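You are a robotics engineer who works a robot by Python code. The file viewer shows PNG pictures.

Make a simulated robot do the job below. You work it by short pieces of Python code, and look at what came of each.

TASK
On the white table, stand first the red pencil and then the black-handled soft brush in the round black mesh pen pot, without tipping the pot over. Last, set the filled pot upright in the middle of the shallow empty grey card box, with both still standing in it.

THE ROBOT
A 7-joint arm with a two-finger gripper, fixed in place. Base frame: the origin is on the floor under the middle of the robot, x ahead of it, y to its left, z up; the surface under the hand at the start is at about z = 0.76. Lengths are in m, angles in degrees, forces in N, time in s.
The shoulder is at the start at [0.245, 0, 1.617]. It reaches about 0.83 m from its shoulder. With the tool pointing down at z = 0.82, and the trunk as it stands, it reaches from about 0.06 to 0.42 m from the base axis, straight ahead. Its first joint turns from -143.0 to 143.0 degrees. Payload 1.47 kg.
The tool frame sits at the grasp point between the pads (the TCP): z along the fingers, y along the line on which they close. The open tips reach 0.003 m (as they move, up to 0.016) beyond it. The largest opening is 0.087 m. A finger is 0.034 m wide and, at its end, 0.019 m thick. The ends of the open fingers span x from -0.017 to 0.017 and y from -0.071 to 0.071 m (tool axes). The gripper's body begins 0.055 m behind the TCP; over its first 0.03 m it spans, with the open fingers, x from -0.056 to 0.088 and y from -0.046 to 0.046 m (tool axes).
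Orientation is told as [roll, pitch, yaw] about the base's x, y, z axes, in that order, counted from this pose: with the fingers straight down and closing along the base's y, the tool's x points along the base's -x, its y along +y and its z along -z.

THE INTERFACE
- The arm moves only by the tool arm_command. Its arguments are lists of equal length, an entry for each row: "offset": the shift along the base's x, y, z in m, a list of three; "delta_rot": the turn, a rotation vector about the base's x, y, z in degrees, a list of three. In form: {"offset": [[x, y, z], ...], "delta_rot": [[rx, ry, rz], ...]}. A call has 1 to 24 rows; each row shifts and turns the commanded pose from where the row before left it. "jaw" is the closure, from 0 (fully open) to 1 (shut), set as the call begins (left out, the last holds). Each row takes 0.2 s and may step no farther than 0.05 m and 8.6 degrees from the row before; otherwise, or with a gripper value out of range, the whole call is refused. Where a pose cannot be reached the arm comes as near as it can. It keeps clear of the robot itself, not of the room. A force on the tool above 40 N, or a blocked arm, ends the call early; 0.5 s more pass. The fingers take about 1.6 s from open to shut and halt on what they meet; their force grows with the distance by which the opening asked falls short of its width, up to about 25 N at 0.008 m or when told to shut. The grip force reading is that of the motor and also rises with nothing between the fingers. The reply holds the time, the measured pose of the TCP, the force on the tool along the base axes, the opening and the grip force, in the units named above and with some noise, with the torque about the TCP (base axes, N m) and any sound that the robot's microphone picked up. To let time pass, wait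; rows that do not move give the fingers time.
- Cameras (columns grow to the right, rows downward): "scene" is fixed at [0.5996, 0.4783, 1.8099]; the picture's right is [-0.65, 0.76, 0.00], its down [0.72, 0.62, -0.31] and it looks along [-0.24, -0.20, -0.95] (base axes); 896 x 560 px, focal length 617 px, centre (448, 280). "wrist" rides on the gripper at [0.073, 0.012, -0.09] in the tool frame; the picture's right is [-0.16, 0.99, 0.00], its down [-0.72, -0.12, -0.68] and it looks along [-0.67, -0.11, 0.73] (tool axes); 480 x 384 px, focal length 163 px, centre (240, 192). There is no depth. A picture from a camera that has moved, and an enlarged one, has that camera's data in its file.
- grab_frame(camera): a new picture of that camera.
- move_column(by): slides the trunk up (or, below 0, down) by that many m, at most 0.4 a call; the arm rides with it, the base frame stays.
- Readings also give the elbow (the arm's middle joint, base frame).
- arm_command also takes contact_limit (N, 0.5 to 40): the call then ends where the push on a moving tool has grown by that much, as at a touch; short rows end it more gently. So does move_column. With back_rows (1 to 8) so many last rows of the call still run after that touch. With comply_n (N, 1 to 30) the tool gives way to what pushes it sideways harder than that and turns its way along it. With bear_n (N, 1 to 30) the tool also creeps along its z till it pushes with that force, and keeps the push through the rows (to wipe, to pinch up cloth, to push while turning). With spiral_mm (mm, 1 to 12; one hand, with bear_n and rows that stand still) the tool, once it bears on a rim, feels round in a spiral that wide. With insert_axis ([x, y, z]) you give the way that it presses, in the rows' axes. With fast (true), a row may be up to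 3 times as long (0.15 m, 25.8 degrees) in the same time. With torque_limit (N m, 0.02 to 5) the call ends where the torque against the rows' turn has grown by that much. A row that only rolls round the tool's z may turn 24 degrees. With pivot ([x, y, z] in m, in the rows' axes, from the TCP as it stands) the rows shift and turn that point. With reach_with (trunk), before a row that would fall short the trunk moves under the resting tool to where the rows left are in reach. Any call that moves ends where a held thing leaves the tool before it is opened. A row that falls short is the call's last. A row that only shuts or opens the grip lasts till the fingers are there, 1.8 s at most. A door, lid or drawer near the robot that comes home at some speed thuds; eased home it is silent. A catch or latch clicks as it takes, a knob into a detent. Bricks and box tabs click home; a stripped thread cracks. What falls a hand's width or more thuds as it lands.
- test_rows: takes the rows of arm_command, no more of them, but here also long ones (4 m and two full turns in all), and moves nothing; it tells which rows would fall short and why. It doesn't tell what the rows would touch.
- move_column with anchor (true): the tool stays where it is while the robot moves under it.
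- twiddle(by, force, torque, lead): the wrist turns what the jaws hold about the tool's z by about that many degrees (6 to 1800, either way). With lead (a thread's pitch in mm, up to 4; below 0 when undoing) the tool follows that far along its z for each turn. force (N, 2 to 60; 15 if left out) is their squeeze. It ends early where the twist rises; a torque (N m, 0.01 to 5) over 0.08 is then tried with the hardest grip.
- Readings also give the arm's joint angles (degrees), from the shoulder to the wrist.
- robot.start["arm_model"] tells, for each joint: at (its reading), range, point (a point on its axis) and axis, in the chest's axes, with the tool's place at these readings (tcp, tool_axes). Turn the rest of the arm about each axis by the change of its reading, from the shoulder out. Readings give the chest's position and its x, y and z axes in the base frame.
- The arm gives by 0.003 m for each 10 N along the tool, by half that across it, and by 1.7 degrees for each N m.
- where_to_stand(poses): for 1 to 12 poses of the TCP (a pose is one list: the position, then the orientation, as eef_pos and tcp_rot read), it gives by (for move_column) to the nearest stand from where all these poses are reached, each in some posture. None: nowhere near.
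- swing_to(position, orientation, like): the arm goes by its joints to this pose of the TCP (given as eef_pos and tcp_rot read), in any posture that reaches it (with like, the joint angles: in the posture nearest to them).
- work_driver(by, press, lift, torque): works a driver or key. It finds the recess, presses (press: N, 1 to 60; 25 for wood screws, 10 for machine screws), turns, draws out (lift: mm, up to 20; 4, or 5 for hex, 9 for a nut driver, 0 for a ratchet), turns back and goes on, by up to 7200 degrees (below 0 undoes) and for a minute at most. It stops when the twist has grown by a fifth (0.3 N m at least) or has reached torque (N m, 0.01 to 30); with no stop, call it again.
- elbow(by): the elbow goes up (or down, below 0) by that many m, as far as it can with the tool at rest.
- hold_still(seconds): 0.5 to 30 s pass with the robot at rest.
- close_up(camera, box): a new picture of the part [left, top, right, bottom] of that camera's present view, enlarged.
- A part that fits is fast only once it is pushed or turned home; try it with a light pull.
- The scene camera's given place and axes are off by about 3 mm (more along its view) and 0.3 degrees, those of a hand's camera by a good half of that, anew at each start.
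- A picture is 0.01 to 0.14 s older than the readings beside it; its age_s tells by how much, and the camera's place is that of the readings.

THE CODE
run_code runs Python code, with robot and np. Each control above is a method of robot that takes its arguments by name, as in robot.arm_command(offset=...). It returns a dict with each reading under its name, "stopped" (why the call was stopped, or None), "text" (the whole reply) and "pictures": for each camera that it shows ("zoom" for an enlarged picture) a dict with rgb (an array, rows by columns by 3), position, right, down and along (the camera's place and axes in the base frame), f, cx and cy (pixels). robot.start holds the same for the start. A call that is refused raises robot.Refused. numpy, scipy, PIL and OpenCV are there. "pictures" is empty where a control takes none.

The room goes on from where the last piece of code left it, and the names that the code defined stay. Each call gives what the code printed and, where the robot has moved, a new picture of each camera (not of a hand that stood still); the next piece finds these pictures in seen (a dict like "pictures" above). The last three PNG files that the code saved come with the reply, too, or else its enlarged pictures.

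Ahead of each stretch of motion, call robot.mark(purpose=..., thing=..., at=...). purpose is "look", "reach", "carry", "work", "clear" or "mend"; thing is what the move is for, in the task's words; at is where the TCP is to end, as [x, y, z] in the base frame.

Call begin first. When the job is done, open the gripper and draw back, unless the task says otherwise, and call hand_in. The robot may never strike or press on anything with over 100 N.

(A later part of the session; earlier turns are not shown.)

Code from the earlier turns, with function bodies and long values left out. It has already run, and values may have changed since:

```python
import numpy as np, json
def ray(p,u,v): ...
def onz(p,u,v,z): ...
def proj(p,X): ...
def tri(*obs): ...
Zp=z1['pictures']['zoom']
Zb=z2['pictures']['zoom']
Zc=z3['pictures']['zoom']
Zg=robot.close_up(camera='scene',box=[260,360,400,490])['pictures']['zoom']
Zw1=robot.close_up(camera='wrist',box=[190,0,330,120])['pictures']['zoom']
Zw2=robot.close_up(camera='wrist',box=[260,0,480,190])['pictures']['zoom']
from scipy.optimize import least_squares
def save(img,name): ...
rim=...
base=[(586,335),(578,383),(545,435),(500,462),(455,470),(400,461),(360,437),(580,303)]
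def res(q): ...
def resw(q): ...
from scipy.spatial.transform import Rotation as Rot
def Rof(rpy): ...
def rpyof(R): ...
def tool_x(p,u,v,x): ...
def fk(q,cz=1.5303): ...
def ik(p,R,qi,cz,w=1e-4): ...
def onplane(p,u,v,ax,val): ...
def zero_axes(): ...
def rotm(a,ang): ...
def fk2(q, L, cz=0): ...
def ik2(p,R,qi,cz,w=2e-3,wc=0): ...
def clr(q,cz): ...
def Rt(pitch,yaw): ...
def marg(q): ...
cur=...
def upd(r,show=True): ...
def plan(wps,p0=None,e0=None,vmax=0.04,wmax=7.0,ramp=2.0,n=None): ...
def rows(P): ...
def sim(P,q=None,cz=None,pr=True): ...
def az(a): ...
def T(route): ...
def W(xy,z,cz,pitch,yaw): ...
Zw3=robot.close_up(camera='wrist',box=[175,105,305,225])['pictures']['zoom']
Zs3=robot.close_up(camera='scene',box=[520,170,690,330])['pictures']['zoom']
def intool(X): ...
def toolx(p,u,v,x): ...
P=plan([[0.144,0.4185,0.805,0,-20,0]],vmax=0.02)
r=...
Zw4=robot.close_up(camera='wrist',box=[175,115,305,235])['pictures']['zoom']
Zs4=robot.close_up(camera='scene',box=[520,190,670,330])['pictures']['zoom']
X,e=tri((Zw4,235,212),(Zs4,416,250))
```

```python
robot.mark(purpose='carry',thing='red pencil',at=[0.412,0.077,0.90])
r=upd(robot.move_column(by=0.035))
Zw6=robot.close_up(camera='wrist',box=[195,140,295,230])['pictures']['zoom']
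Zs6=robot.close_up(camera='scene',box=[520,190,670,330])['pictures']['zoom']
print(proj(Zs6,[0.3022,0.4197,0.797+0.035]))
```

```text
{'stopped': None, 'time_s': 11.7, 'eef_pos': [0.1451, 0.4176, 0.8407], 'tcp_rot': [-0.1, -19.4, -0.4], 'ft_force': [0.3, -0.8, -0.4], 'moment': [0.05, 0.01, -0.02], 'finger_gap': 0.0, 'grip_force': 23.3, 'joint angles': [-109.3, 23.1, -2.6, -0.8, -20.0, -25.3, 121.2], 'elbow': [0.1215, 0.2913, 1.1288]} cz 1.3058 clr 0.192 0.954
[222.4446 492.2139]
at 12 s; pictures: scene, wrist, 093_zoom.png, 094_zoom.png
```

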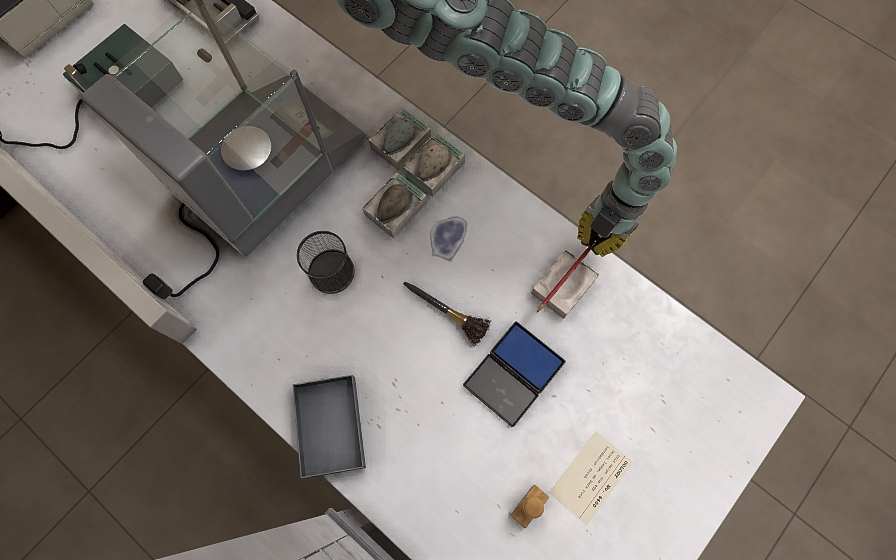

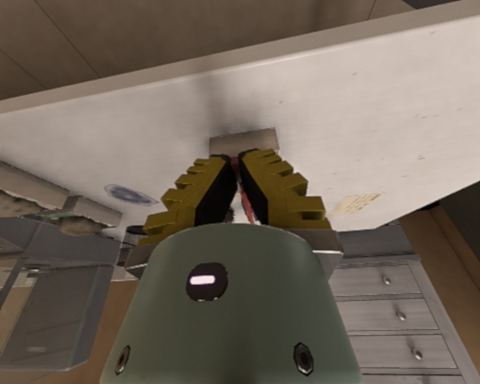

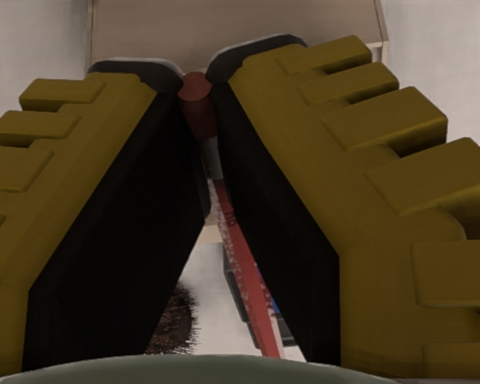

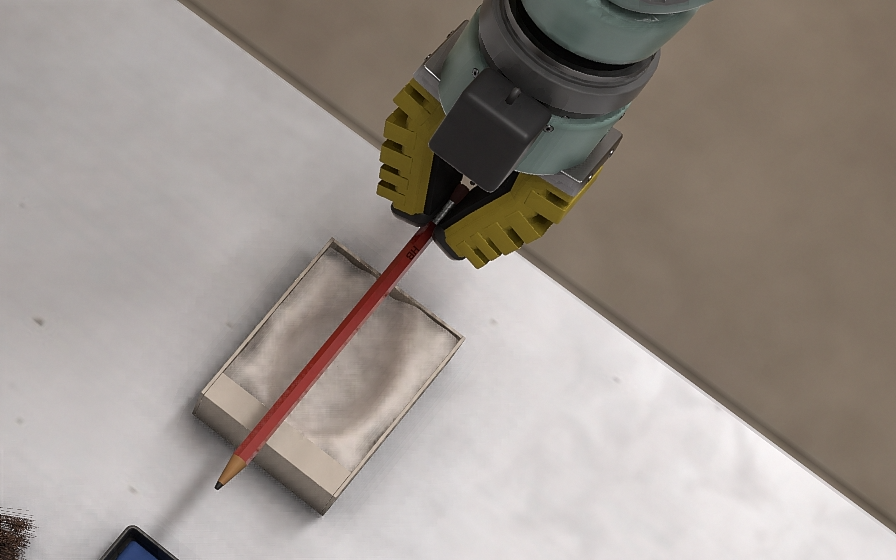

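```python
E,e=tri((Zw6,196,86),(Zs6,466,188));print('eraser',E,e,intool(E))
F,e=tri((Zw6,217,180),(Zs6,433,224));print('ferrule',F,e,intool(F))
L0=np.linalg.norm(onz(Zs3,205,519,0.798)-onz(Zs3,417,262,0.799));print('len',L0)
for z in (0.82,0.83,0.84,0.85,0.86):
    X=onz(Zs6,218,488,z);print(z,X,np.linalg.norm(X-E),intool(X),proj(Zw6,X))
foot=np.array([-0.146,0.003,0.055])
def pose_foot(Fw,pitch,yaw,foot):
    R=Rt(pitch,yaw);return np.r_[np.array(Fw)-R@foot,0,pitch,yaw]
C=np.array([0.466,0.086])
for ya in (0,10,20,30):
  for czp in (1.43,1.46):
    h=az(ya);dz=czp-cur['cz']
    hi=pose_foot(np.r_[C-0.0*h,0.880],52,ya,foot);lo=pose_foot(np.r_[C+0.028*h,0.768],42,ya,foot)
    wp=[[0.30,0.37,0.99,0,5,ya/3],[hi[0]+0.01,hi[1]+0.11,hi[2]+0.005,0,42,ya*.8],hi]
    wp=[np.array(w)-[0,0,dz,0,0,0] for w in wp]
    P=plan(wp);
    print(ya,czp,len(P)-1,hi,lo,robot.test_rows(**rows(np.vstack([P,lo-[0,0,dz,0,0,0]])))['text'][:150])
    q=sim(P,pr=False);print('   ',np.round(q),clr(q,czp))
```

```text
eraser [0.1282 0.416  0.8316] [np.float64(7.193413143127399e-05), np.float64(7.193413143138736e-05)] [ 0.0189 -0.0017  0.0029]
ferrule [0.1518 0.4153 0.8342] [np.float64(5.502499667462861e-05), np.float64(5.502499667460136e-05)] [-0.0042 -0.0023  0.0084]
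len 0.17403408733166462
0.82 [0.2983 0.4164 0.82  ] 0.17047612492935565 [-0.1376 -0.      0.0704] [280.7321 346.2426]
0.83 [0.3013 0.417  0.83  ] 0.173132092015946 [-0.1438  0.0006  0.062 ] [285.5682 374.6092]
0.84 [0.3044 0.4176 0.84  ] 0.17637076531847642 [-0.15    0.0013  0.0536] [290.4829 403.4365]
0.85 [0.3074 0.4183 0.85  ] 0.18016072238573688 [-0.1562  0.0019  0.0451] [295.478  432.7357]
0.86 [0.3105 0.4189 0.86  ] 0.18446798741351955 [-0.1624  0.0025  0.0367] [300.5556 462.5187]
0 1.43 15 [ 0.4195  0.083   1.0289  0.     52.      0.    ] [ 0.4223  0.083   0.9066  0.     42.      0.    ] every row is in reach
    [-67.  28.  36. -11.   0. -33.  -7.] (np.float64(0.144), np.float64(1.104))
0 1.46 15 [ 0.4195  0.083   1.0289  0.     52.      0.    ] [ 0.4223  0.083   0.9066  0.     42.      0.    ] every row is in reach
    [-68.  23.  32.  -8.  15. -34.  -9.] (np.float64(0.144), np.float64(1.104))
10 1.43 15 [ 0.4207  0.075   1.0289  0.     52.     10.    ] [ 0.4235  0.0755  0.9066  0.     42.     10.    ] every row is in reach
    [-69.  28.  35. -10.  -4. -32. -11.] (np.float64(0.152), np.float64(1.104))
10 1.46 15 [ 0.4207  0.075   1.0289  0.     52.     10.    ] [ 0.4235  0.0755  0.9066  0.     42.     10.    ] every row is in reach
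    [-69.  24.  31.  -8.   9. -34. -13.] (np.float64(0.152), np.float64(1.104))
20 1.43 16 [ 0.4233  0.0673  1.0289  0.     52.     20.    ] [ 0.426   0.0682  0.9066  0.     42.     20.    ] every row is in reach
    [-71.  28.  34. -11.  -9. -32. -15.] (np.float64(0.161), np.float64(1.104))
20 1.46 16 [ 0.4233  0.0673  1.0289  0.     52.     20.    ] [ 0.426   0.0682  0.9066  0.     42.     20.    ] every row is in reach
    [-71.  24.  30.  -8.   4. -33. -17.] (np.float64(0.161), np.float64(1.104))
30 1.43 16 [ 0.4272  0.0601  1.0289  0.     52.     30.    ] [ 0.4297  0.0616  0.9066  0.     42.     30.    ] every row is in reach
    [-73.  28.  33. -11. -15. -31. -18.] (np.float64(0.169), np.float64(1.104))
30 1.46 16 [ 0.4272  0.0601  1.0289  0.     52.     30.    ] [ 0.4297  0.0616  0.9066  0.     42.     30.    ] every row is in reach
    [-72.  25.  29.  -9.  -3. -32. -20.] (np.float64(0.169), np.float64(1.104))
at 12 s; pictures: scene, wrist
```

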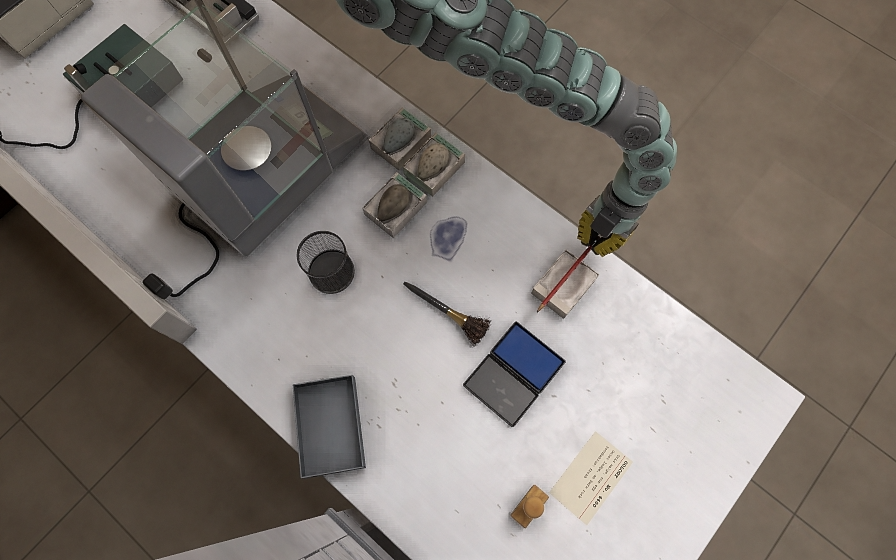

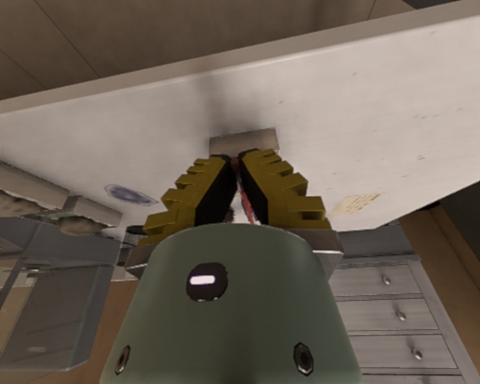

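```python
foot=np.array([-0.146,0.001,0.058]);ya=0;h=az(ya)
hi=pose_foot(np.r_[C+0.002*h,0.880],50,ya,foot);lo=pose_foot(np.r_[C+0.028*h,0.768],42,ya,foot)
robot.mark(purpose='carry',thing='red pencil',at=lo[:3].round(3).tolist())
r=upd(robot.move_column(by=0.145))
wp=[[0.30,0.36,1.0,0,7,0],[hi[0]-0.005,hi[1]+0.11,hi[2]+0.003,0,40,0],hi]
P=plan(wp,vmax=0.035,wmax=6)
t=robot.test_rows(**rows(np.vstack([P,lo])))['text'];print(len(P),t)
if t.startswith('every') and r['stopped'] is None:
    r=upd(robot.arm_command(**rows(P)))
    Zw7=robot.close_up(camera='wrist',box=[170,140,310,250])['pictures']['zoom']
    Zs7=robot.close_up(camera='scene',box=[250,150,430,310])['pictures']['zoom']
    Fw=cur['p']+cur['R']@foot;print(Fw,proj(Zs7,Fw),proj(Zw7,Fw))
```

```text
{'stopped': None, 'time_s': 14.0, 'eef_pos': [0.144, 0.4161, 0.984], 'tcp_rot': [-0.1, -19.4, -0.4], 'ft_force': [0.0, -0.2, -0.1], 'moment': [0.06, 0.03, 0.03], 'finger_gap': 0.0, 'grip_force': 22.6, 'joint angles': [-109.0, 22.9, -2.8, -0.4, -20.2, -25.6, 121.0], 'elbow': [0.1256, 0.2889, 1.2731]} cz 1.452 clr 0.314 1.101
17 every row is in reach
{'stopped': None, 'time_s': 17.7, 'eef_pos': [0.4173, 0.0849, 1.0311], 'tcp_rot': [0.0, 49.6, -0.2], 'ft_force': [0.7, 0.6, 0.7], 'moment': [-0.01, -0.04, 0.0], 'finger_gap': 0.0, 'grip_force': 22.6, 'joint angles': [28.7, 29.2, -29.8, -13.8, 22.1, -26.3, 18.4], 'elbow': [0.5296, 0.0371, 1.3148]} cz 1.4527 clr 0.146 1.109
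[0.4678 0.0857 0.8823] [363.1352 350.5254] [294.9592 310.8164]
at 18 s; pictures: scene, wrist, 108_zoom.png, 109_zoom.png
```

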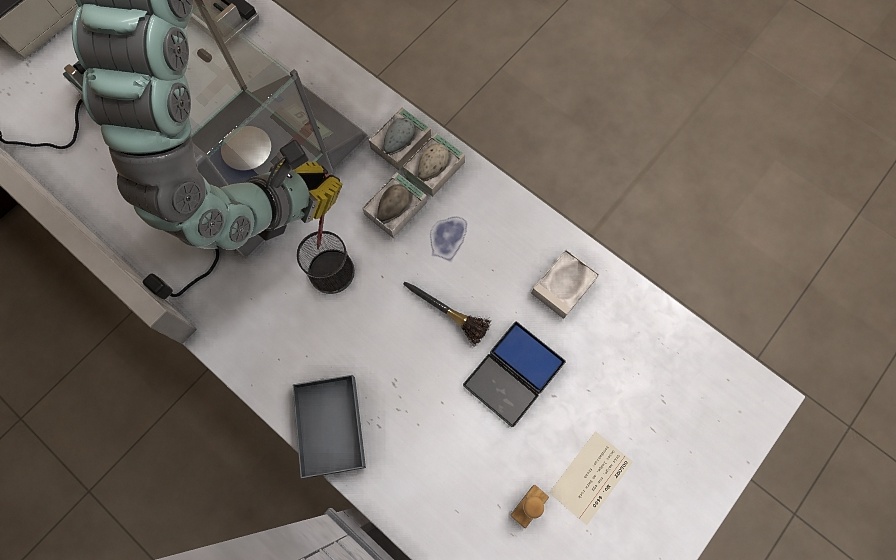

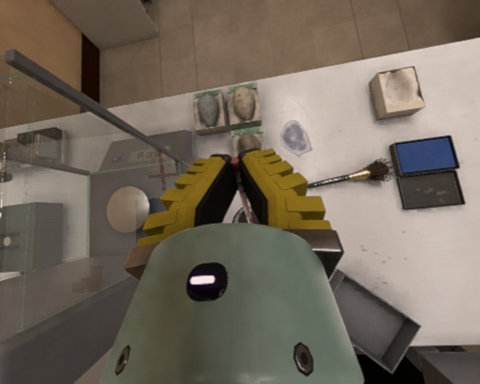

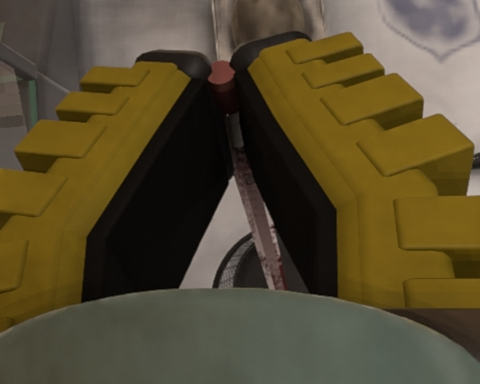

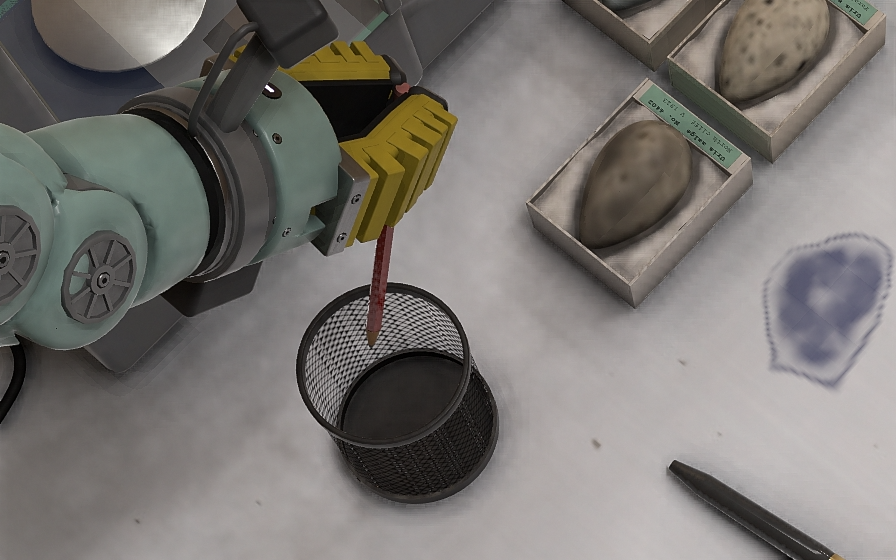

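```python
W2=seen['wrist']
Zw8=robot.close_up(camera='wrist',box=[300,130,410,218])['pictures']['zoom']
Zw9=robot.close_up(camera='wrist',box=[315,235,465,380])['pictures']['zoom']
Zw10=robot.close_up(camera='wrist',box=[350,55,480,215])['pictures']['zoom']
P=plan([lo],vmax=0.02);sim(P)
```

```text
[ 0.418  0.085  1.027  0.    49.329 -0.193] [ 28.  29. -30. -14.  21. -26.  19.] 0.0 0.146 1.107
[ 0.418  0.085  1.014  0.    48.514 -0.171] [ 27.  28. -28. -14.  18. -26.  19.] 0.0 0.145 1.095
[ 0.419  0.085  0.996  0.    47.429 -0.143] [ 25.  27. -25. -13.  13. -25.  20.] 0.0 0.145 1.079
[ 0.42   0.085  0.979  0.    46.343 -0.114] [ 23.  25. -23. -12.   8. -25.  20.] 0.0 0.145 1.063
[ 0.421  0.085  0.961  0.    45.257 -0.086] [ 22.  24. -21. -11.   4. -25.  21.] 0.0 0.145 1.047
[ 0.422  0.085  0.944  0.    44.171 -0.057] [ 20.  22. -19. -10.   1. -25.  21.] 0.0 0.142 1.032
[ 0.423  0.085  0.926  0.    43.086 -0.029] [ 18.  21. -17.  -8.  -3. -25.  20.] 0.0 0.139 1.016
[ 0.424  0.085  0.913  0.    42.271 -0.007] [ 16.  19. -15.  -7.  -5. -26.  19.] 0.0 0.135 1.004
[ 0.424  0.085  0.909  0.    42.     0.   ] [ 16.  19. -15.  -6.  -5. -26.  19.] 0.0 0.134 1.000
at 18 s; pictures: 111_zoom.png, 112_zoom.png, 113_zoom.png
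```

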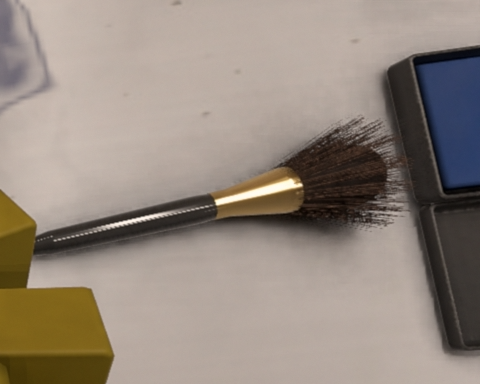

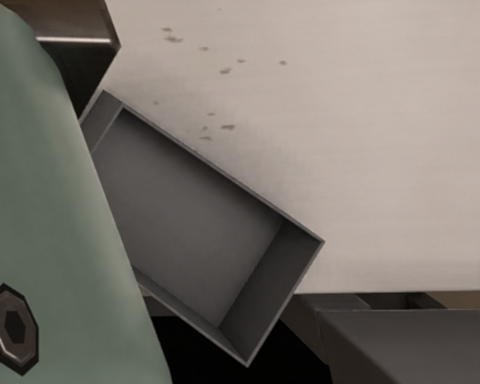

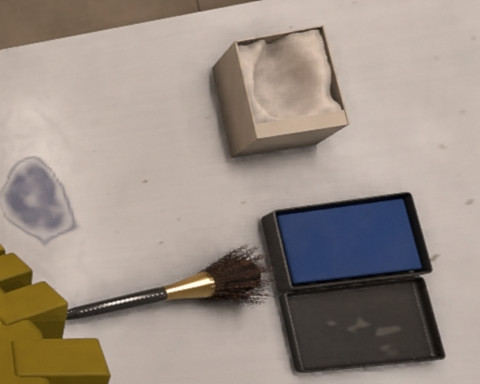

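```python
# observations: name -> list of (picture, u, v, camera kind); names starting with T lie on the table
OB={
 'Tspot1':[(Zc,741,374,'s'),(Zw1,261.5,156.5,'w')],
 'Tspot2':[(Zg,723,104,'s'),(Zw1,440,324,'w'),(Zw9,173,39,'w')],
 'Tspot3':[(Zg,828,278,'s'),(Zw9,283,62.5,'w')],
 'Tspot4':[(Zg,659,286,'s'),(Zw9,228,127,'w')],
 'Tspot5':[(Zg,742,214,'s'),(Zw9,225,71,'w')],
 'Tspot6':[(Zb,647,94,'s'),(Zw8,177,2,'w'),(Zw10,145,181,'w')],
 'Tspot7':[(Zb,552,218,'s'),(Zw8,207,114,'w')],
 'Tspot8':[(Zb,757,291,'s'),(Zw8,354,41,'w')],
 'btip':[(Zb,233,153,'s'),(Zw1,319,113,'w')],
 'bfer':[(Zb,441,286,'s'),(Zw2,187,37,'w'),(Zw8,215,206,'w')],
 'g1':[(Zg,545,63,'s'),(Zw2,115,239,'w'),(Zw9,104,90,'w')],
 'g2':[(Zg,288,107,'s'),(Zw2,70,295,'w')],
 'g3':[(Zg,598,461,'s'),(Zw9,325,241,'w')],
 'g4':[(Zg,322,508,'s'),(Zw9,248,366,'w')],
 'pb1':[(Zp,431,138,'s'),(Zw3,152,156,'w'),(Zw10,236,41,'w')],
 'pb2':[(Zp,584,254,'s'),(Zw10,323,26,'w')],
 'pb3':[(Zp,432,440,'s'),(Zw10,348,124,'w')],
 'pb4':[(Zp,278,319,'s'),(Zw10,256,139,'w'),(Zw3,204,270,'w')],
 'er':[(Zs3,417,262,'s'),(Zw3,234,64,'w')],
 'ptip':[(Zs3,205,519,'s'),(Zw3,277,303,'w')],
}
def corr(p,k,c):
    d=c[:6] if k=='s' else c[6:12]
    B=np.array([p['right'],p['down'],p['along']]).T
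    B2=B@Rot.from_rotvec(d[3:]).as_matrix()
    q=dict(p);q['position']=p['position']+B@d[:3];q['right'],q['down'],q['along']=B2.T
    return q
def bundle(OB):
    names=list(OB);X0=np.array([tri(*[o[:3] for o in OB[n]])[0] for n in names])
    def res(x):
        c=x[:12];zt=x[12];X=x[13:].reshape(-1,3);r=[]
        for n,Xi in zip(names,X):
            for p,u,v,k in OB[n]:
                q=corr(p,k,c);sg=1.5 if k=='s' else np.hypot(1.2,p['f']*0.003)
                r+=list((proj(q,Xi)-[u,v])/sg)
            if n[0]=='T': r.append((Xi[2]-zt)/0.0003)
        r+=list(c/np.r_[.002,.002,.004,[np.radians(.25)]*3,.0015,.0015,.002,[np.radians(.2)]*3])
        return np.array(r)
    f=least_squares(res,np.r_[np.zeros(12),0.762,X0.ravel()],loss='soft_l1',x_scale=0.001)
    cov=np.linalg.inv(f.jac.T@f.jac)
    print('scene',f.x[:3],np.degrees(f.x[3:6]),'wrist',f.x[6:9],np.degrees(f.x[9:12]),'zt',f.x[12],'+-',cov[12,12]**.5,'rms',np.sqrt(np.mean(f.fun**2)))
    return f.x[:12],f.x[12],dict(zip(names,f.x[13:].reshape(-1,3)))
cc,zt,XX=bundle(OB)
for n,X in XX.items(): print(n,X)
Zcc=corr(Zc,'s',cc)
def res(q):
    x,y,h,R,Rb=q
    return [np.linalg.norm(onz(Zcc,u,v,zt+h)[:2]-[x,y])-R for u,v in rim]+[np.linalg.norm(onz(Zcc,u,v,zt+.002)[:2]-[x,y])-Rb for u,v in base]
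pot=least_squares(res,[.47,.1,.1,.04,.04]).x;print('pot',pot)
for z in (0.875,0.882,0.89):
    X=onz(corr(Zs7,'s',cc),371,348,z);print(X,intool(X),np.linalg.norm(intool(X)-[0.019,0,0.003]))
```

```text
scene [-0.0009  0.0003 -0.0007] [-0.0885 -0.1529  0.0952] wrist [ 0.0002  0.0004 -0.0016] [ 0.0353  0.0475 -0.2273] zt 0.7597047301959192 +- 0.001587621535454036 rms 0.4123483803275958
Tspot1 [0.4135 0.1588 0.7597]
Tspot2 [0.543  0.3033 0.7597]
Tspot3 [0.5663 0.3792 0.7597]
Tspot4 [0.6109 0.3314 0.7597]
Tspot5 [0.5697 0.3375 0.7597]
Tspot6 [0.275  0.3018 0.7597]
Tspot7 [0.3373 0.3058 0.7597]
Tspot8 [0.3092 0.3829 0.7597]
btip [0.3977 0.1973 0.7649]
bfer [0.3882 0.2936 0.7749]
g1 [0.5765 0.2412 0.7695]
g2 [0.6543 0.1772 0.7722]
g3 [0.6719 0.3607 0.7885]
g4 [0.7493 0.2954 0.7894]
pb1 [0.1705 0.3818 0.7912]
pb2 [0.1707 0.4533 0.7912]
pb3 [0.2645 0.4534 0.7905]
pb4 [0.2641 0.3817 0.7893]
er [0.1316 0.4175 0.796 ]
ptip [0.3055 0.4173 0.7939]
pot [0.4658 0.0839 0.094  0.0414 0.0415]
[0.4669 0.0827 0.875 ] [-0.1511 -0.0021  0.0634] 0.18046298379686512
[0.4679 0.0856 0.882 ] [-0.1464  0.0009  0.0581] 0.17429806591634292
[0.4691 0.089  0.89  ] [-0.141   0.0043  0.052 ] 0.16740422954692374
at 18 s; pictures: none, as the robot has not moved
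```

```python
C=pot[:2].copy();foot=np.array([-0.1464,0.001,0.058])
mid=pose_foot(np.r_[C+[0.012,-0.004],0.83],47,0,foot)
lo=pose_foot(np.r_[C+[0.028,-0.007],0.7665],40,0,foot)
robot.mark(purpose='carry',thing='red pencil',at=lo[:3].round(3).tolist())
P=plan([mid,lo],vmax=0.014,ramp=3)
t=robot.test_rows(**rows(P))['text'];print(len(P),t)
if t.startswith('every'):
    r=upd(robot.arm_command(**rows(P)))
    Zs8=robot.close_up(camera='scene',box=[270,190,400,310])['pictures']['zoom']
    Fw=cur['p']+cur['R']@foot;print(Fw,proj(corr(Zs8,'s',cc),Fw))
```

```text
14 every row is in reach
{'stopped': None, 'time_s': 20.6, 'eef_pos': [0.4215, 0.0766, 0.9045], 'tcp_rot': [-0.1, 40.2, 0.2], 'ft_force': [0.0, 1.0, 1.3], 'moment': [0.04, 0.02, -0.02], 'finger_gap': 0.0, 'grip_force': 23.2, 'joint angles': [18.0, 19.4, -15.6, -7.6, -6.9, -23.9, 19.3], 'elbow': [0.5034, 0.0282, 1.2132]} cz 1.455 clr 0.126 0.998
[0.4959 0.0778 0.7657] [364.7104 425.6479]
at 21 s; pictures: scene, wrist, 116_zoom.png
```

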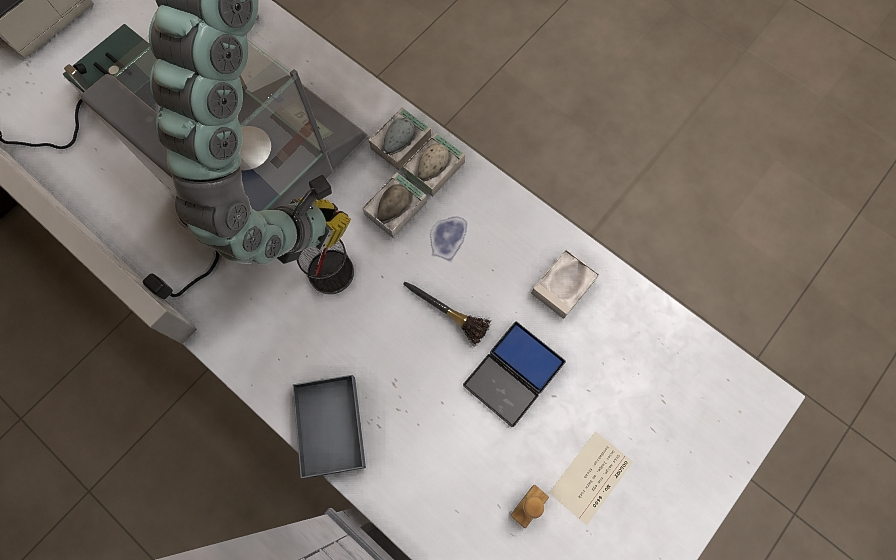

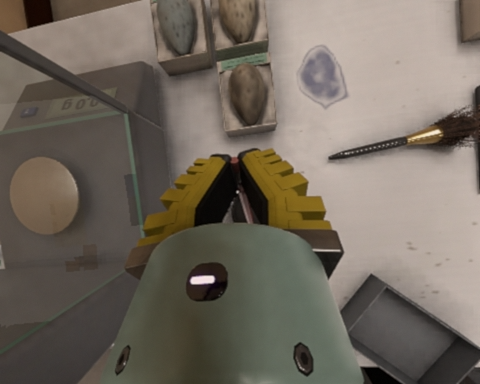

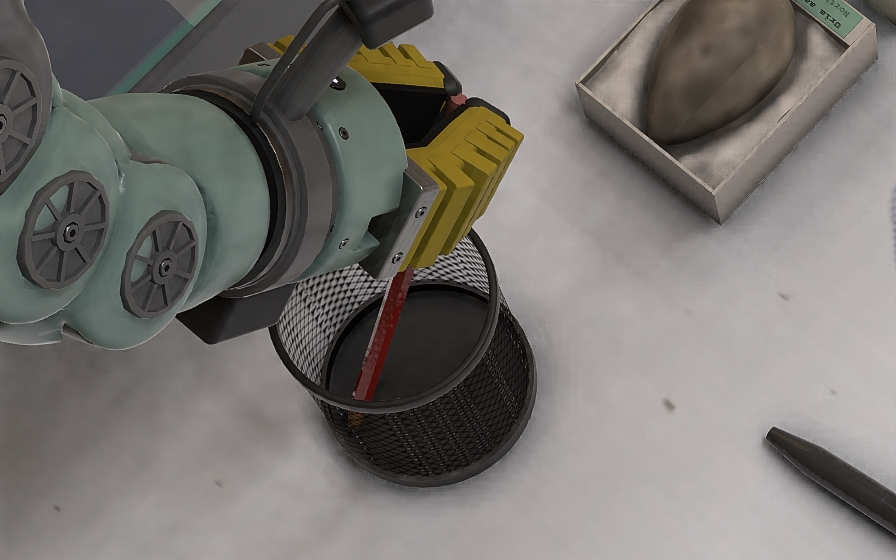

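```python
Zw11=robot.close_up(camera='wrist',box=[320,85,480,195])['pictures']['zoom']
Zw12=robot.close_up(camera='wrist',box=[330,225,480,384])['pictures']['zoom']
bt=XX['btip'];bf=XX['bfer'];bd=(bf-bt)/np.linalg.norm(bf-bt);print(bd,np.linalg.norm(bf-bt))
yb=np.degrees(np.arctan2(bd[1],bd[0]))-180;print(yb)
for czb in (1.30,1.27,1.24):
  dz=cur['cz']-czb
  for name,wp in {
   'a':[[0.455,0.082,0.945,0,38,-3],[0.47,0.19,0.985,0,15,-35],[0.386,0.325,0.835+dz,0,-12,yb]],
   'b':[[0.455,0.082,0.945,0,38,-3],[0.49,0.20,0.97,0,20,-25],[0.386,0.325,0.835+dz,0,-12,yb]],
   }.items():
    P=plan(wp,vmax=0.035,wmax=7)
    G=np.array([[0.386,0.315,0.783+dz,0,-12,yb]])
    print(czb,name,len(P)-1,robot.test_rows(**rows(np.vstack([P,G])))['text'][:200])
    q=sim(P,pr=False);print('   ',np.round(q), np.round(sim(np.vstack([P,G]),pr=False)))
```

```text
[-0.0977  0.9898  0.1034] 0.0973664821517996
-84.36026468726443
1.3 a 18 every row is in reach
    [-37.  30. -24. -13.  -3. -17. 171.] [-41.  25. -18. -10. -15. -17. 172.]
1.3 b 18 every row is in reach
    [-41.  31. -21. -14.  -2. -16. 169.] [-45.  26. -16. -11. -14. -16. 171.]
1.27 a 18 every row is in reach
    [-36.  33. -27. -14.   9. -17. 167.] [-40.  29. -21. -13.  -7. -16. 172.]
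1.27 b 18 every row is in reach
    [-39.  34. -25. -15.   9. -16. 166.] [-42.  29. -20. -13.  -6. -15. 171.]
1.24 a 18 every row is in reach
    [-33.  36. -32. -15.  22. -18. 163.] [-37.  32. -26. -15.   3. -16. 169.]
1.24 b 18 every row is in reach
    [-37.  37. -30. -16.  22. -17. 161.] [-39.  32. -24. -15.   4. -15. 168.]
at 21 s; pictures: scene, wrist, 118_zoom.png, 119_zoom.png
```

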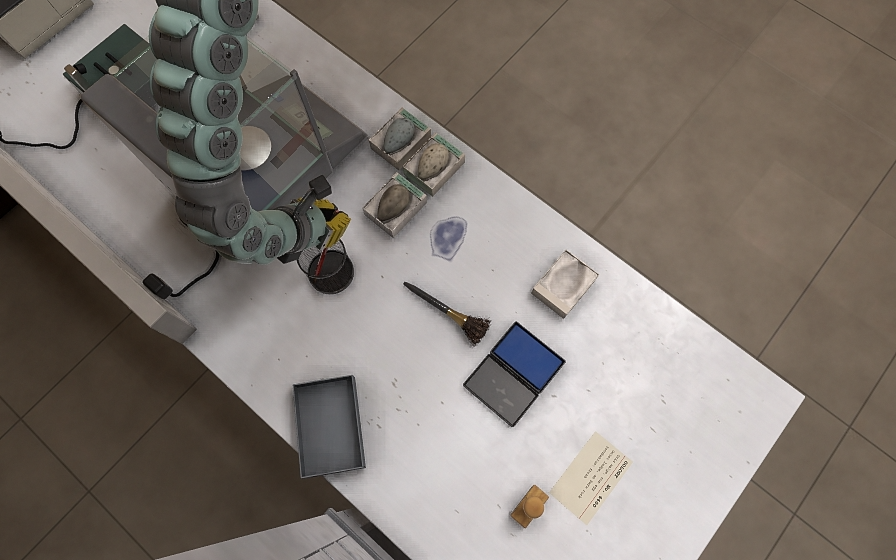

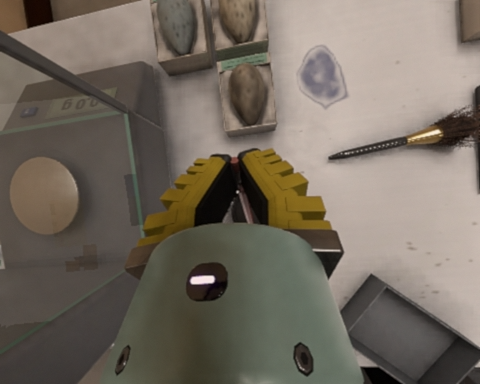

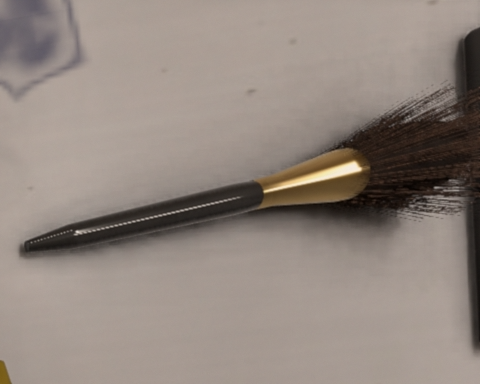

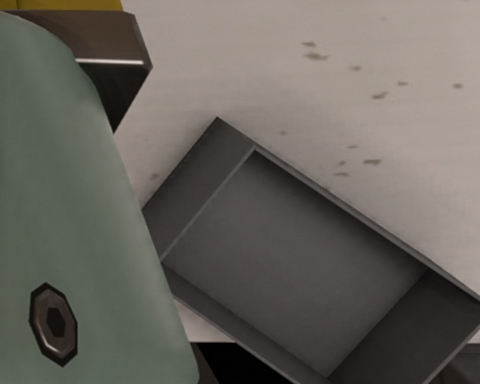

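```python
robot.mark(purpose='clear',thing='red pencil',at=[0.455,0.082,0.945])
r=upd(robot.arm_command(offset=[[0,0,0]],delta_rot=[[0,0,0]],jaw=0.56))
Zs9=robot.close_up(camera='scene',box=[270,190,400,310])['pictures']['zoom']
Zw13=robot.close_up(camera='wrist',box=[170,130,310,245])['pictures']['zoom']
def Wc(xy,z,cz,pitch,yaw): return [xy[0],xy[1],z+cur['cz']-cz,0,pitch,yaw]
for czb in (1.33,1.31,1.29):
  for cz2 in (1.40,1.43,1.46):
    ya=50;h=az(ya)
    route=[[0.455,0.082,0.945,0,38,-3],[0.47,0.19,0.985,0,15,-35],Wc((0.386,0.325),0.83,czb,-12,yb),Wc((0.386,0.315),0.783,czb,-12,yb),
       Wc((0.44,0.24),0.96,cz2,15,-25),Wc(C+[0,0.05],0.99,cz2,45,ya-15),Wc(C-0.015*h,0.99,cz2,55,ya),Wc(C-0.015*h,0.875,cz2,54,ya)]
    print(czb,cz2,T(route)[:160])
```

```text
{'stopped': None, 'time_s': 21.6, 'eef_pos': [0.4216, 0.0766, 0.9046], 'tcp_rot': [-0.1, 40.2, 0.2], 'ft_force': [-0.8, 0.0, 0.8], 'moment': [0.0, 0.01, -0.01], 'finger_gap': 0.0396, 'grip_force': 4.1, 'joint angles': [18.0, 19.4, -15.6, -7.6, -6.9, -23.9, 19.3], 'elbow': [0.5034, 0.0282, 1.2132]} cz 1.455 clr 0.126 0.998
1.33 1.4 would fall short: row 6, 7, 8 (row 6: joint 3, 6 at its end (1 is at the shoulder); short by 0.06 m and 35.0 degrees; the last pose is in reach with the trunk m
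1.33 1.43 would fall short: row 8 (row 8: the arm can't take that pose from this posture; short by 0.058 m and 0.0 degrees; the last pose is in reach with the trunk moved
1.33 1.46 would fall short: row 8 (row 8: joint 6 at its end (1 is at the shoulder); short by 0.091 m and 1.0 degrees; the last pose is in reach with the trunk moved by -
1.31 1.4 would fall short: row 6, 7, 8 (row 6: joint 3, 6 at its end (1 is at the shoulder); short by 0.06 m and 35.0 degrees; the last pose is in reach with the trunk m
1.31 1.43 would fall short: row 8 (row 8: the arm can't take that pose from this posture; short by 0.058 m and 0.0 degrees; the last pose is in reach with the trunk moved
1.31 1.46 would fall short: row 8 (row 8: joint 6 at its end (1 is at the shoulder); short by 0.092 m and 1.0 degrees; the last pose is in reach with the trunk moved by -
1.29 1.4 would fall short: row 6, 7, 8 (row 6: joint 3, 6 at its end (1 is at the shoulder); short by 0.06 m and 35.0 degrees; the last pose is in reach with the trunk m
1.29 1.43 would fall short: row 8 (row 8: the arm can't take that pose from this posture; short by 0.058 m and 0.0 degrees; the last pose is in reach with the trunk moved
1.29 1.46 would fall short: row 8 (row 8: joint 6 at its end (1 is at the shoulder); short by 0.091 m and 1.0 degrees; the last pose is in reach with the trunk moved by -
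at 22 s; pictures: scene, wrist, 128_zoom.png, 129_zoom.png
```

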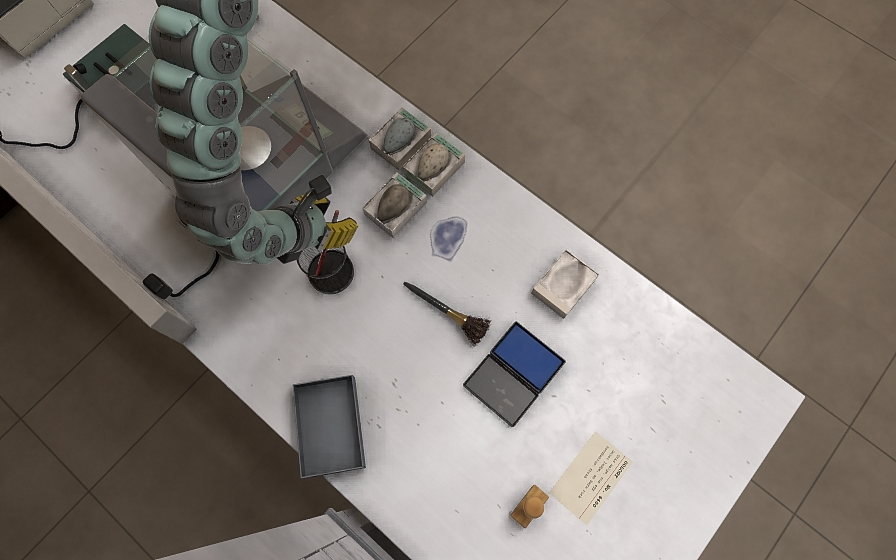

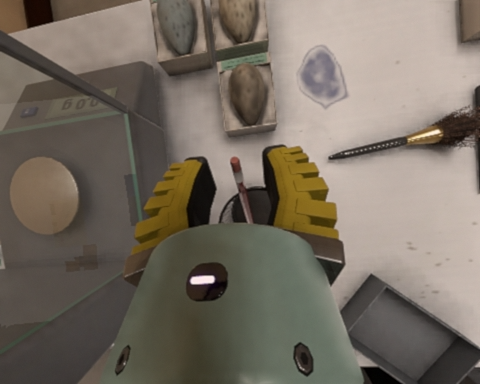

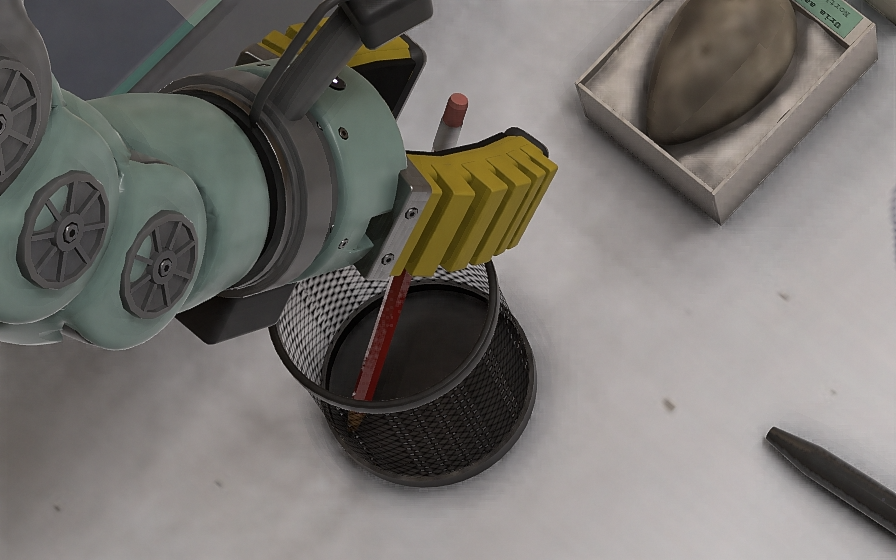

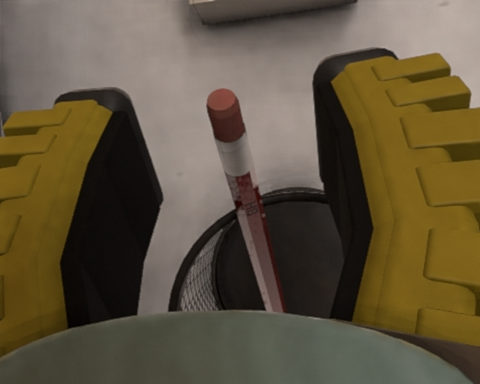

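```python
czb=1.32
P=plan([[0.456,0.083,0.943,0,38,-3],[0.462,0.19,0.972,0,15,-35],Wc((0.3855,0.322),0.825,czb,-12,yb)],vmax=0.035,wmax=6.5)
t=robot.test_rows(**rows(P))['text'];print(len(P),t)
if t.startswith('every'):
    robot.mark(purpose='reach',thing='black-handled soft brush',at=[0.386,0.315,0.783])
    r=upd(robot.arm_command(**rows(P)))
    if r['stopped'] is None and np.linalg.norm(cur['p']-P[-1,:3])<0.01:
        r=upd(robot.move_column(by=round(0.825-cur['p'][2],4)))
        Zw14=robot.close_up(camera='wrist',box=[160,80,320,240])['pictures']['zoom']
        Zs14=robot.close_up(camera='scene',box=[390,250,530,370])['pictures']['zoom']
        Zs15=robot.close_up(camera='scene',box=[280,195,390,305])['pictures']['zoom']
```

```text
20 every row is in reach
{'stopped': None, 'time_s': 28.4, 'eef_pos': [0.3829, 0.3219, 0.9603], 'tcp_rot': [0.2, -11.9, -84.5], 'ft_force': [-1.0, -0.1, -0.7], 'moment': [-0.01, -0.03, -0.02], 'finger_gap': 0.0396, 'grip_force': 4.1, 'joint angles': [-23.8, 10.6, -28.3, 8.1, -51.2, -31.4, 153.6], 'elbow': [0.3189, 0.222, 1.2224]} cz 1.4511 clr 0.224 1.080
{'stopped': None, 'time_s': 30.4, 'eef_pos': [0.3831, 0.3216, 0.8267], 'tcp_rot': [0.2, -11.9, -84.5], 'ft_force': [0.3, -0.2, -0.2], 'moment': [0.0, 0.05, 0.0], 'finger_gap': 0.0396, 'grip_force': 4.4, 'joint angles': [-23.2, 10.7, -28.3, 7.7, -50.8, -31.1, 154.1], 'elbow': [0.3227, 0.2204, 1.0895]} cz 1.3183 clr 0.126 0.944
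at 30 s; pictures: scene, wrist, 143_zoom.png, 144_zoom.png, 145_zoom.png
```

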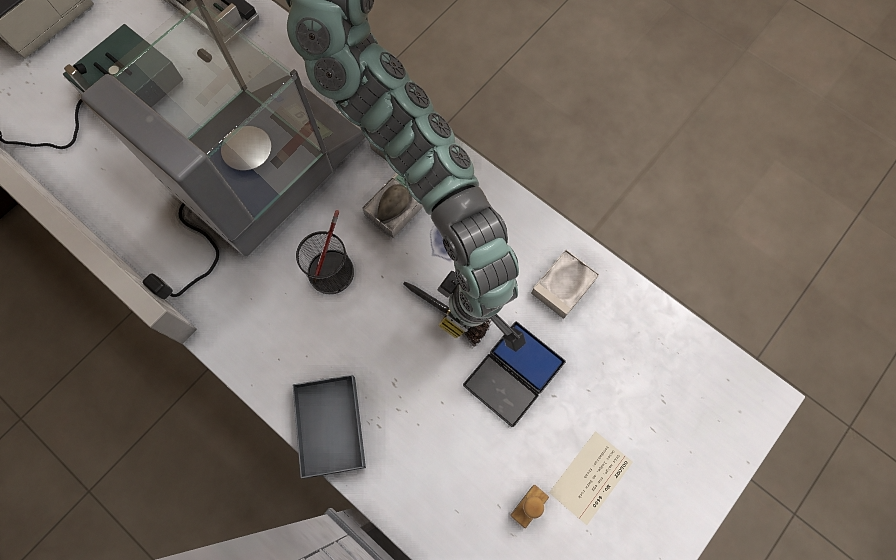

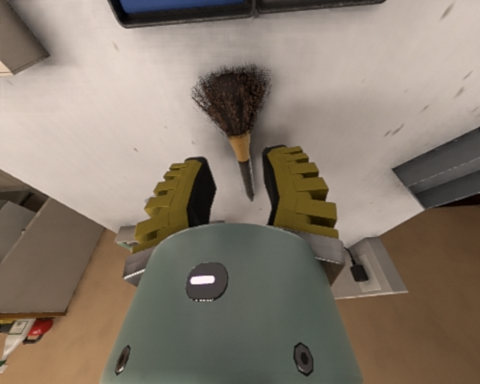

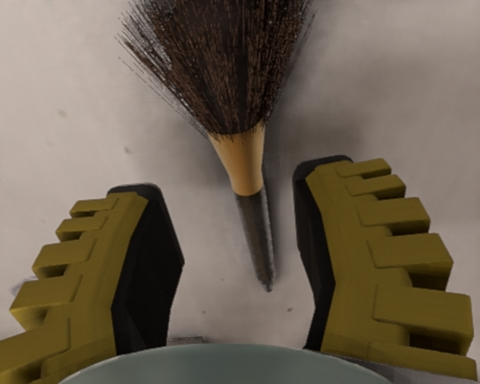

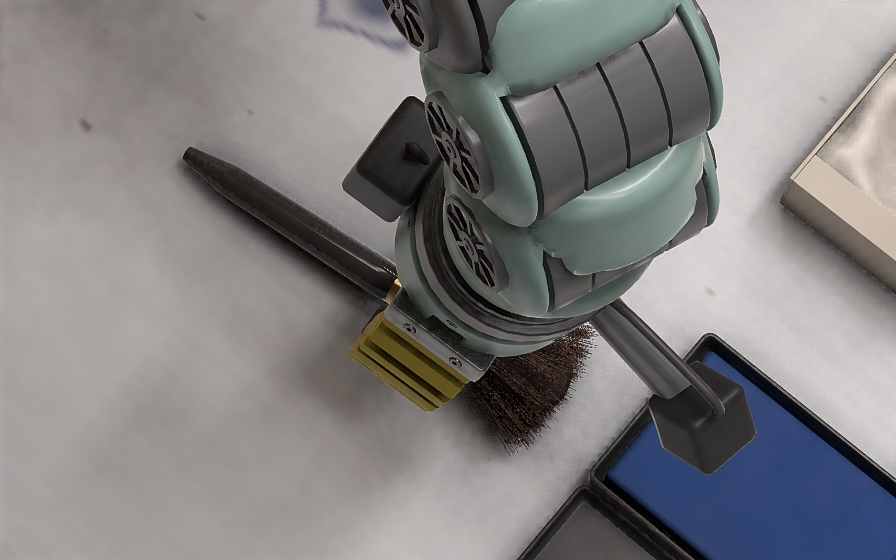

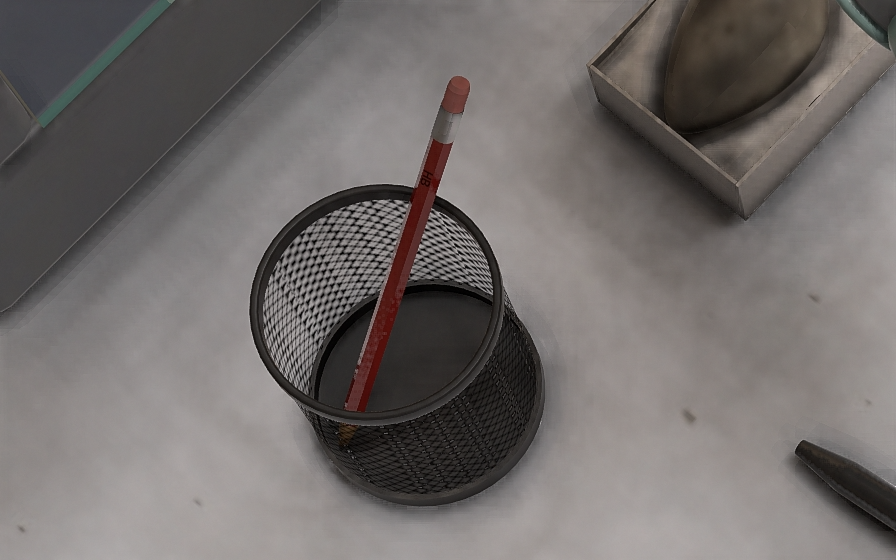

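```python
OB['btip']+=[(Zw11,25,246,'w'),(Zw14,267,286,'w')]
OB['bfer']+=[(Zw11,258,194,'w'),(Zw14,247,190,'w')]
OB['Tspot1']+=[(Zw14,289,310,'w')]
OB['Tspot2']+=[(Zw12,316,56,'w')];OB['Tspot3']+=[(Zw12,458,86,'w')];OB['Tspot4']+=[(Zw12,373,161,'w')];OB['Tspot5']+=[(Zw12,379,95,'w')]
OB['Tspot7']+=[(Zw11,251,92,'w'),(Zw14,62,114,'w')];OB['Tspot8']+=[(Zw11,432,2,'w')]
OB['g1']=[(Zg,545,64,'s'),(Zw9,104,90,'w'),(Zw12,217,117,'w')]
cc,zt,XX=bundle(OB)
for n,X in XX.items(): print(n,X,[np.round(proj(corr(p,k,cc),X)-[u,v],1).tolist() for p,u,v,k in OB[n]])
```

```text
scene [-0.0004  0.0008 -0.0019] [-0.263  -0.0506 -0.0913] wrist [ 0.0023 -0.0001  0.0004] [-0.0699  0.6099 -0.2519] zt 0.7617102772535003 +- 0.0011554139441995069 rms 3.397168951617592
Tspot1 [0.4157 0.1641 0.7617] [[-0.8, 0.4], [0.7, -1.3], [-1.4, -0.5]]
Tspot2 [0.5443 0.3087 0.7618] [[-0.2, 0.3], [0.9, -1.0], [0.7, 1.2], [-1.4, -1.1]]
Tspot3 [0.5675 0.3845 0.7618] [[0.0, 0.4], [1.2, 1.0], [-1.5, -2.1]]
Tspot4 [0.6121 0.3369 0.7617] [[0.0, -0.1], [1.9, 1.3], [-1.0, -1.0]]
Tspot5 [0.571  0.3427 0.7617] [[-0.3, -0.2], [1.8, 1.0], [-0.2, -1.1]]
Tspot6 [0.2769 0.3063 0.7617] [[0.1, -0.3], [0.1, 0.5], [0.4, 0.4]]
Tspot7 [0.3388 0.3108 0.7616] [[1.1, 0.2], [0.5, 0.0], [0.7, -2.6], [57.8, 30.6]]
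Tspot8 [0.3109 0.3875 0.7617] [[-0.5, 0.3], [1.6, 0.2], [-0.6, -1.6]]
btip [0.3995 0.2019 0.765 ] [[-0.7, 0.4], [-0.2, -0.6], [0.5, 0.1], [-1.2, 0.0]]
bfer [0.3899 0.2978 0.7771] [[-1.5, -1.4], [0.1, 0.2], [0.6, 1.7], [0.9, -0.5], [-0.4, -3.1]]
g1 [0.5778 0.2465 0.7674] [[2.5, -0.2], [-1.5, 2.1], [-0.5, 2.0]]
g2 [0.6558 0.1832 0.7746] [[0.4, 0.0], [-1.8, 2.8]]
g3 [0.673  0.366  0.7894] [[-0.7, 0.1], [1.0, -2.9]]
g4 [0.7506 0.3008 0.7895] [[0.4, -0.0], [-0.7, 0.8]]
pb1 [0.1716 0.3859 0.7917] [[0.5, -0.2], [0.5, 0.7], [-1.7, 0.5]]
pb2 [0.1722 0.4573 0.7931] [[-0.1, 0.1], [-0.2, -0.4]]
pb3 [0.2658 0.4576 0.7925] [[0.1, -0.2], [0.2, 0.8]]
pb4 [0.2652 0.3861 0.7898] [[0.4, 0.0], [-1.0, 0.5], [0.0, 0.8]]
er [0.1326 0.421  0.7965] [[0.5, 0.4], [-0.7, 0.1]]
ptip [0.3064 0.4216 0.7941] [[-0.4, -0.3], [1.2, -0.2]]
at 30 s; pictures: none, as the robot has not moved
```

```python
OB['Tspot7']=OB['Tspot7'][:-1];OB.pop('g2')
OB['g1']=[(Zg,544,65,'s'),(Zw9,124,105,'w'),(Zw12,255,147,'w')]
OB['Tg1b']=[(Zg,556,73,'s'),(Zw9,104,90,'w'),(Zw12,217,117,'w')]
cc,zt,XX=bundle(OB)
for n,X in XX.items(): print(n,X,[np.round(proj(corr(p,k,cc),X)-[u,v],1).tolist() for p,u,v,k in OB[n]])
Zq=corr(Zw14,'w',cc)
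for u,v in [(158,186),(108,189),(295,168),(351,158)]: print((u,v),toolx(Zq,u,v,0.017))
for u,v in [(184,262),(314,262)]: print((u,v),toolx(Zq,u,v,-0.017))
Zcc=corr(Zc,'s',cc)
pot=least_squares(res,[.47,.1,.1,.04,.04]).x;print('pot',pot)
bt=XX['btip'];bf=XX['bfer'];bd=(bf-bt)/np.linalg.norm(bf-bt);print(bd,np.linalg.norm(bf-bt),intool(bt),intool(bf))
print('ferrule end',tri((corr(Zb,'s',cc),517,334),(Zq,236,128)))
```

```text
scene [-0.0005  0.0006 -0.0028] [-0.2253 -0.0952 -0.0443] wrist [ 0.0014 -0.0004 -0.0002] [-0.1204  0.5888 -0.2477] zt 0.7626199237864658 +- 0.001112735146573799 rms 0.5211646604925492
Tspot1 [0.4156 0.163  0.7626] [[-0.3, 0.3], [0.6, -1.0], [-0.3, 1.2]]
Tspot2 [0.5444 0.3075 0.7627] [[0.1, 0.1], [0.9, -0.4], [0.6, 1.3], [-1.4, -0.6]]
Tspot3 [0.5677 0.3833 0.7627] [[0.1, 0.2], [1.2, 1.3], [-1.4, -1.3]]
Tspot4 [0.6122 0.3357 0.7626] [[0.3, -0.2], [1.7, 1.5], [-1.1, -0.3]]
Tspot5 [0.5711 0.3416 0.7626] [[-0.1, -0.4], [1.7, 1.2], [-0.3, -0.5]]
Tspot6 [0.277  0.3052 0.7626] [[-0.1, -0.3], [0.3, 0.3], [0.5, 0.3]]
Tspot7 [0.3393 0.3093 0.7626] [[-0.5, 0.1], [-0.0, 0.8], [0.4, -1.5]]
Tspot8 [0.3111 0.3863 0.7626] [[-0.8, 0.0], [1.8, 0.2], [0.0, -1.4]]
btip [0.3993 0.2008 0.765 ] [[0.2, 0.7], [-0.5, -0.6], [-0.4, 0.2], [-0.2, 0.9]]
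bfer [0.3895 0.297  0.7772] [[-0.1, -1.2], [0.2, 0.1], [0.2, 1.1], [0.1, -0.6], [1.0, -1.0]]
g1 [0.5796 0.2498 0.7919] [[-0.2, -0.1], [0.6, 1.2], [-0.0, -1.0]]
g3 [0.6732 0.3648 0.7904] [[-0.7, 0.1], [0.9, -2.4]]
g4 [0.7507 0.2996 0.7905] [[0.6, -0.0], [-1.0, 1.2]]
pb1 [0.1713 0.3849 0.7915] [[0.6, -0.2], [0.4, 0.8], [-2.2, 0.6]]
pb2 [0.1722 0.4563 0.7934] [[-0.1, 0.1], [-0.2, -0.4]]
pb3 [0.2659 0.4566 0.7929] [[0.1, -0.2], [0.2, 0.8]]
pb4 [0.2651 0.3851 0.7899] [[0.6, 0.1], [-1.4, 0.6], [-0.0, 1.1]]
er [0.1323 0.4202 0.7962] [[0.6, 0.5], [-0.8, 0.1]]
ptip [0.3063 0.4206 0.794 ] [[-0.4, -0.3], [1.1, -0.2]]
Tg1b [0.5784 0.2492 0.7627] [[-0.2, 0.6], [0.0, 0.2], [-0.5, -1.8]]
(158, 186) [ 0.017  -0.019   0.0102]
(108, 189) [ 0.017  -0.0346  0.0124]
(295, 168) [0.017  0.0202 0.0099]
(351, 158) [0.017  0.0358 0.0112]
(184, 262) [-0.017  -0.0203  0.0151]
(314, 262) [-0.017   0.0245  0.0076]
pot [0.468  0.0884 0.0943 0.0413 0.0415]
[-0.1002  0.987   0.1255] 0.09741795692240586 [-0.1064  0.0042  0.0855] [-0.0144  0.0039  0.0536]
ferrule end (array([0.3865, 0.3314, 0.7838]), [np.float64(0.0004009557310307157), np.float64(0.00040095573103065104)])
at 30 s; pictures: none, as the robot has not moved
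```

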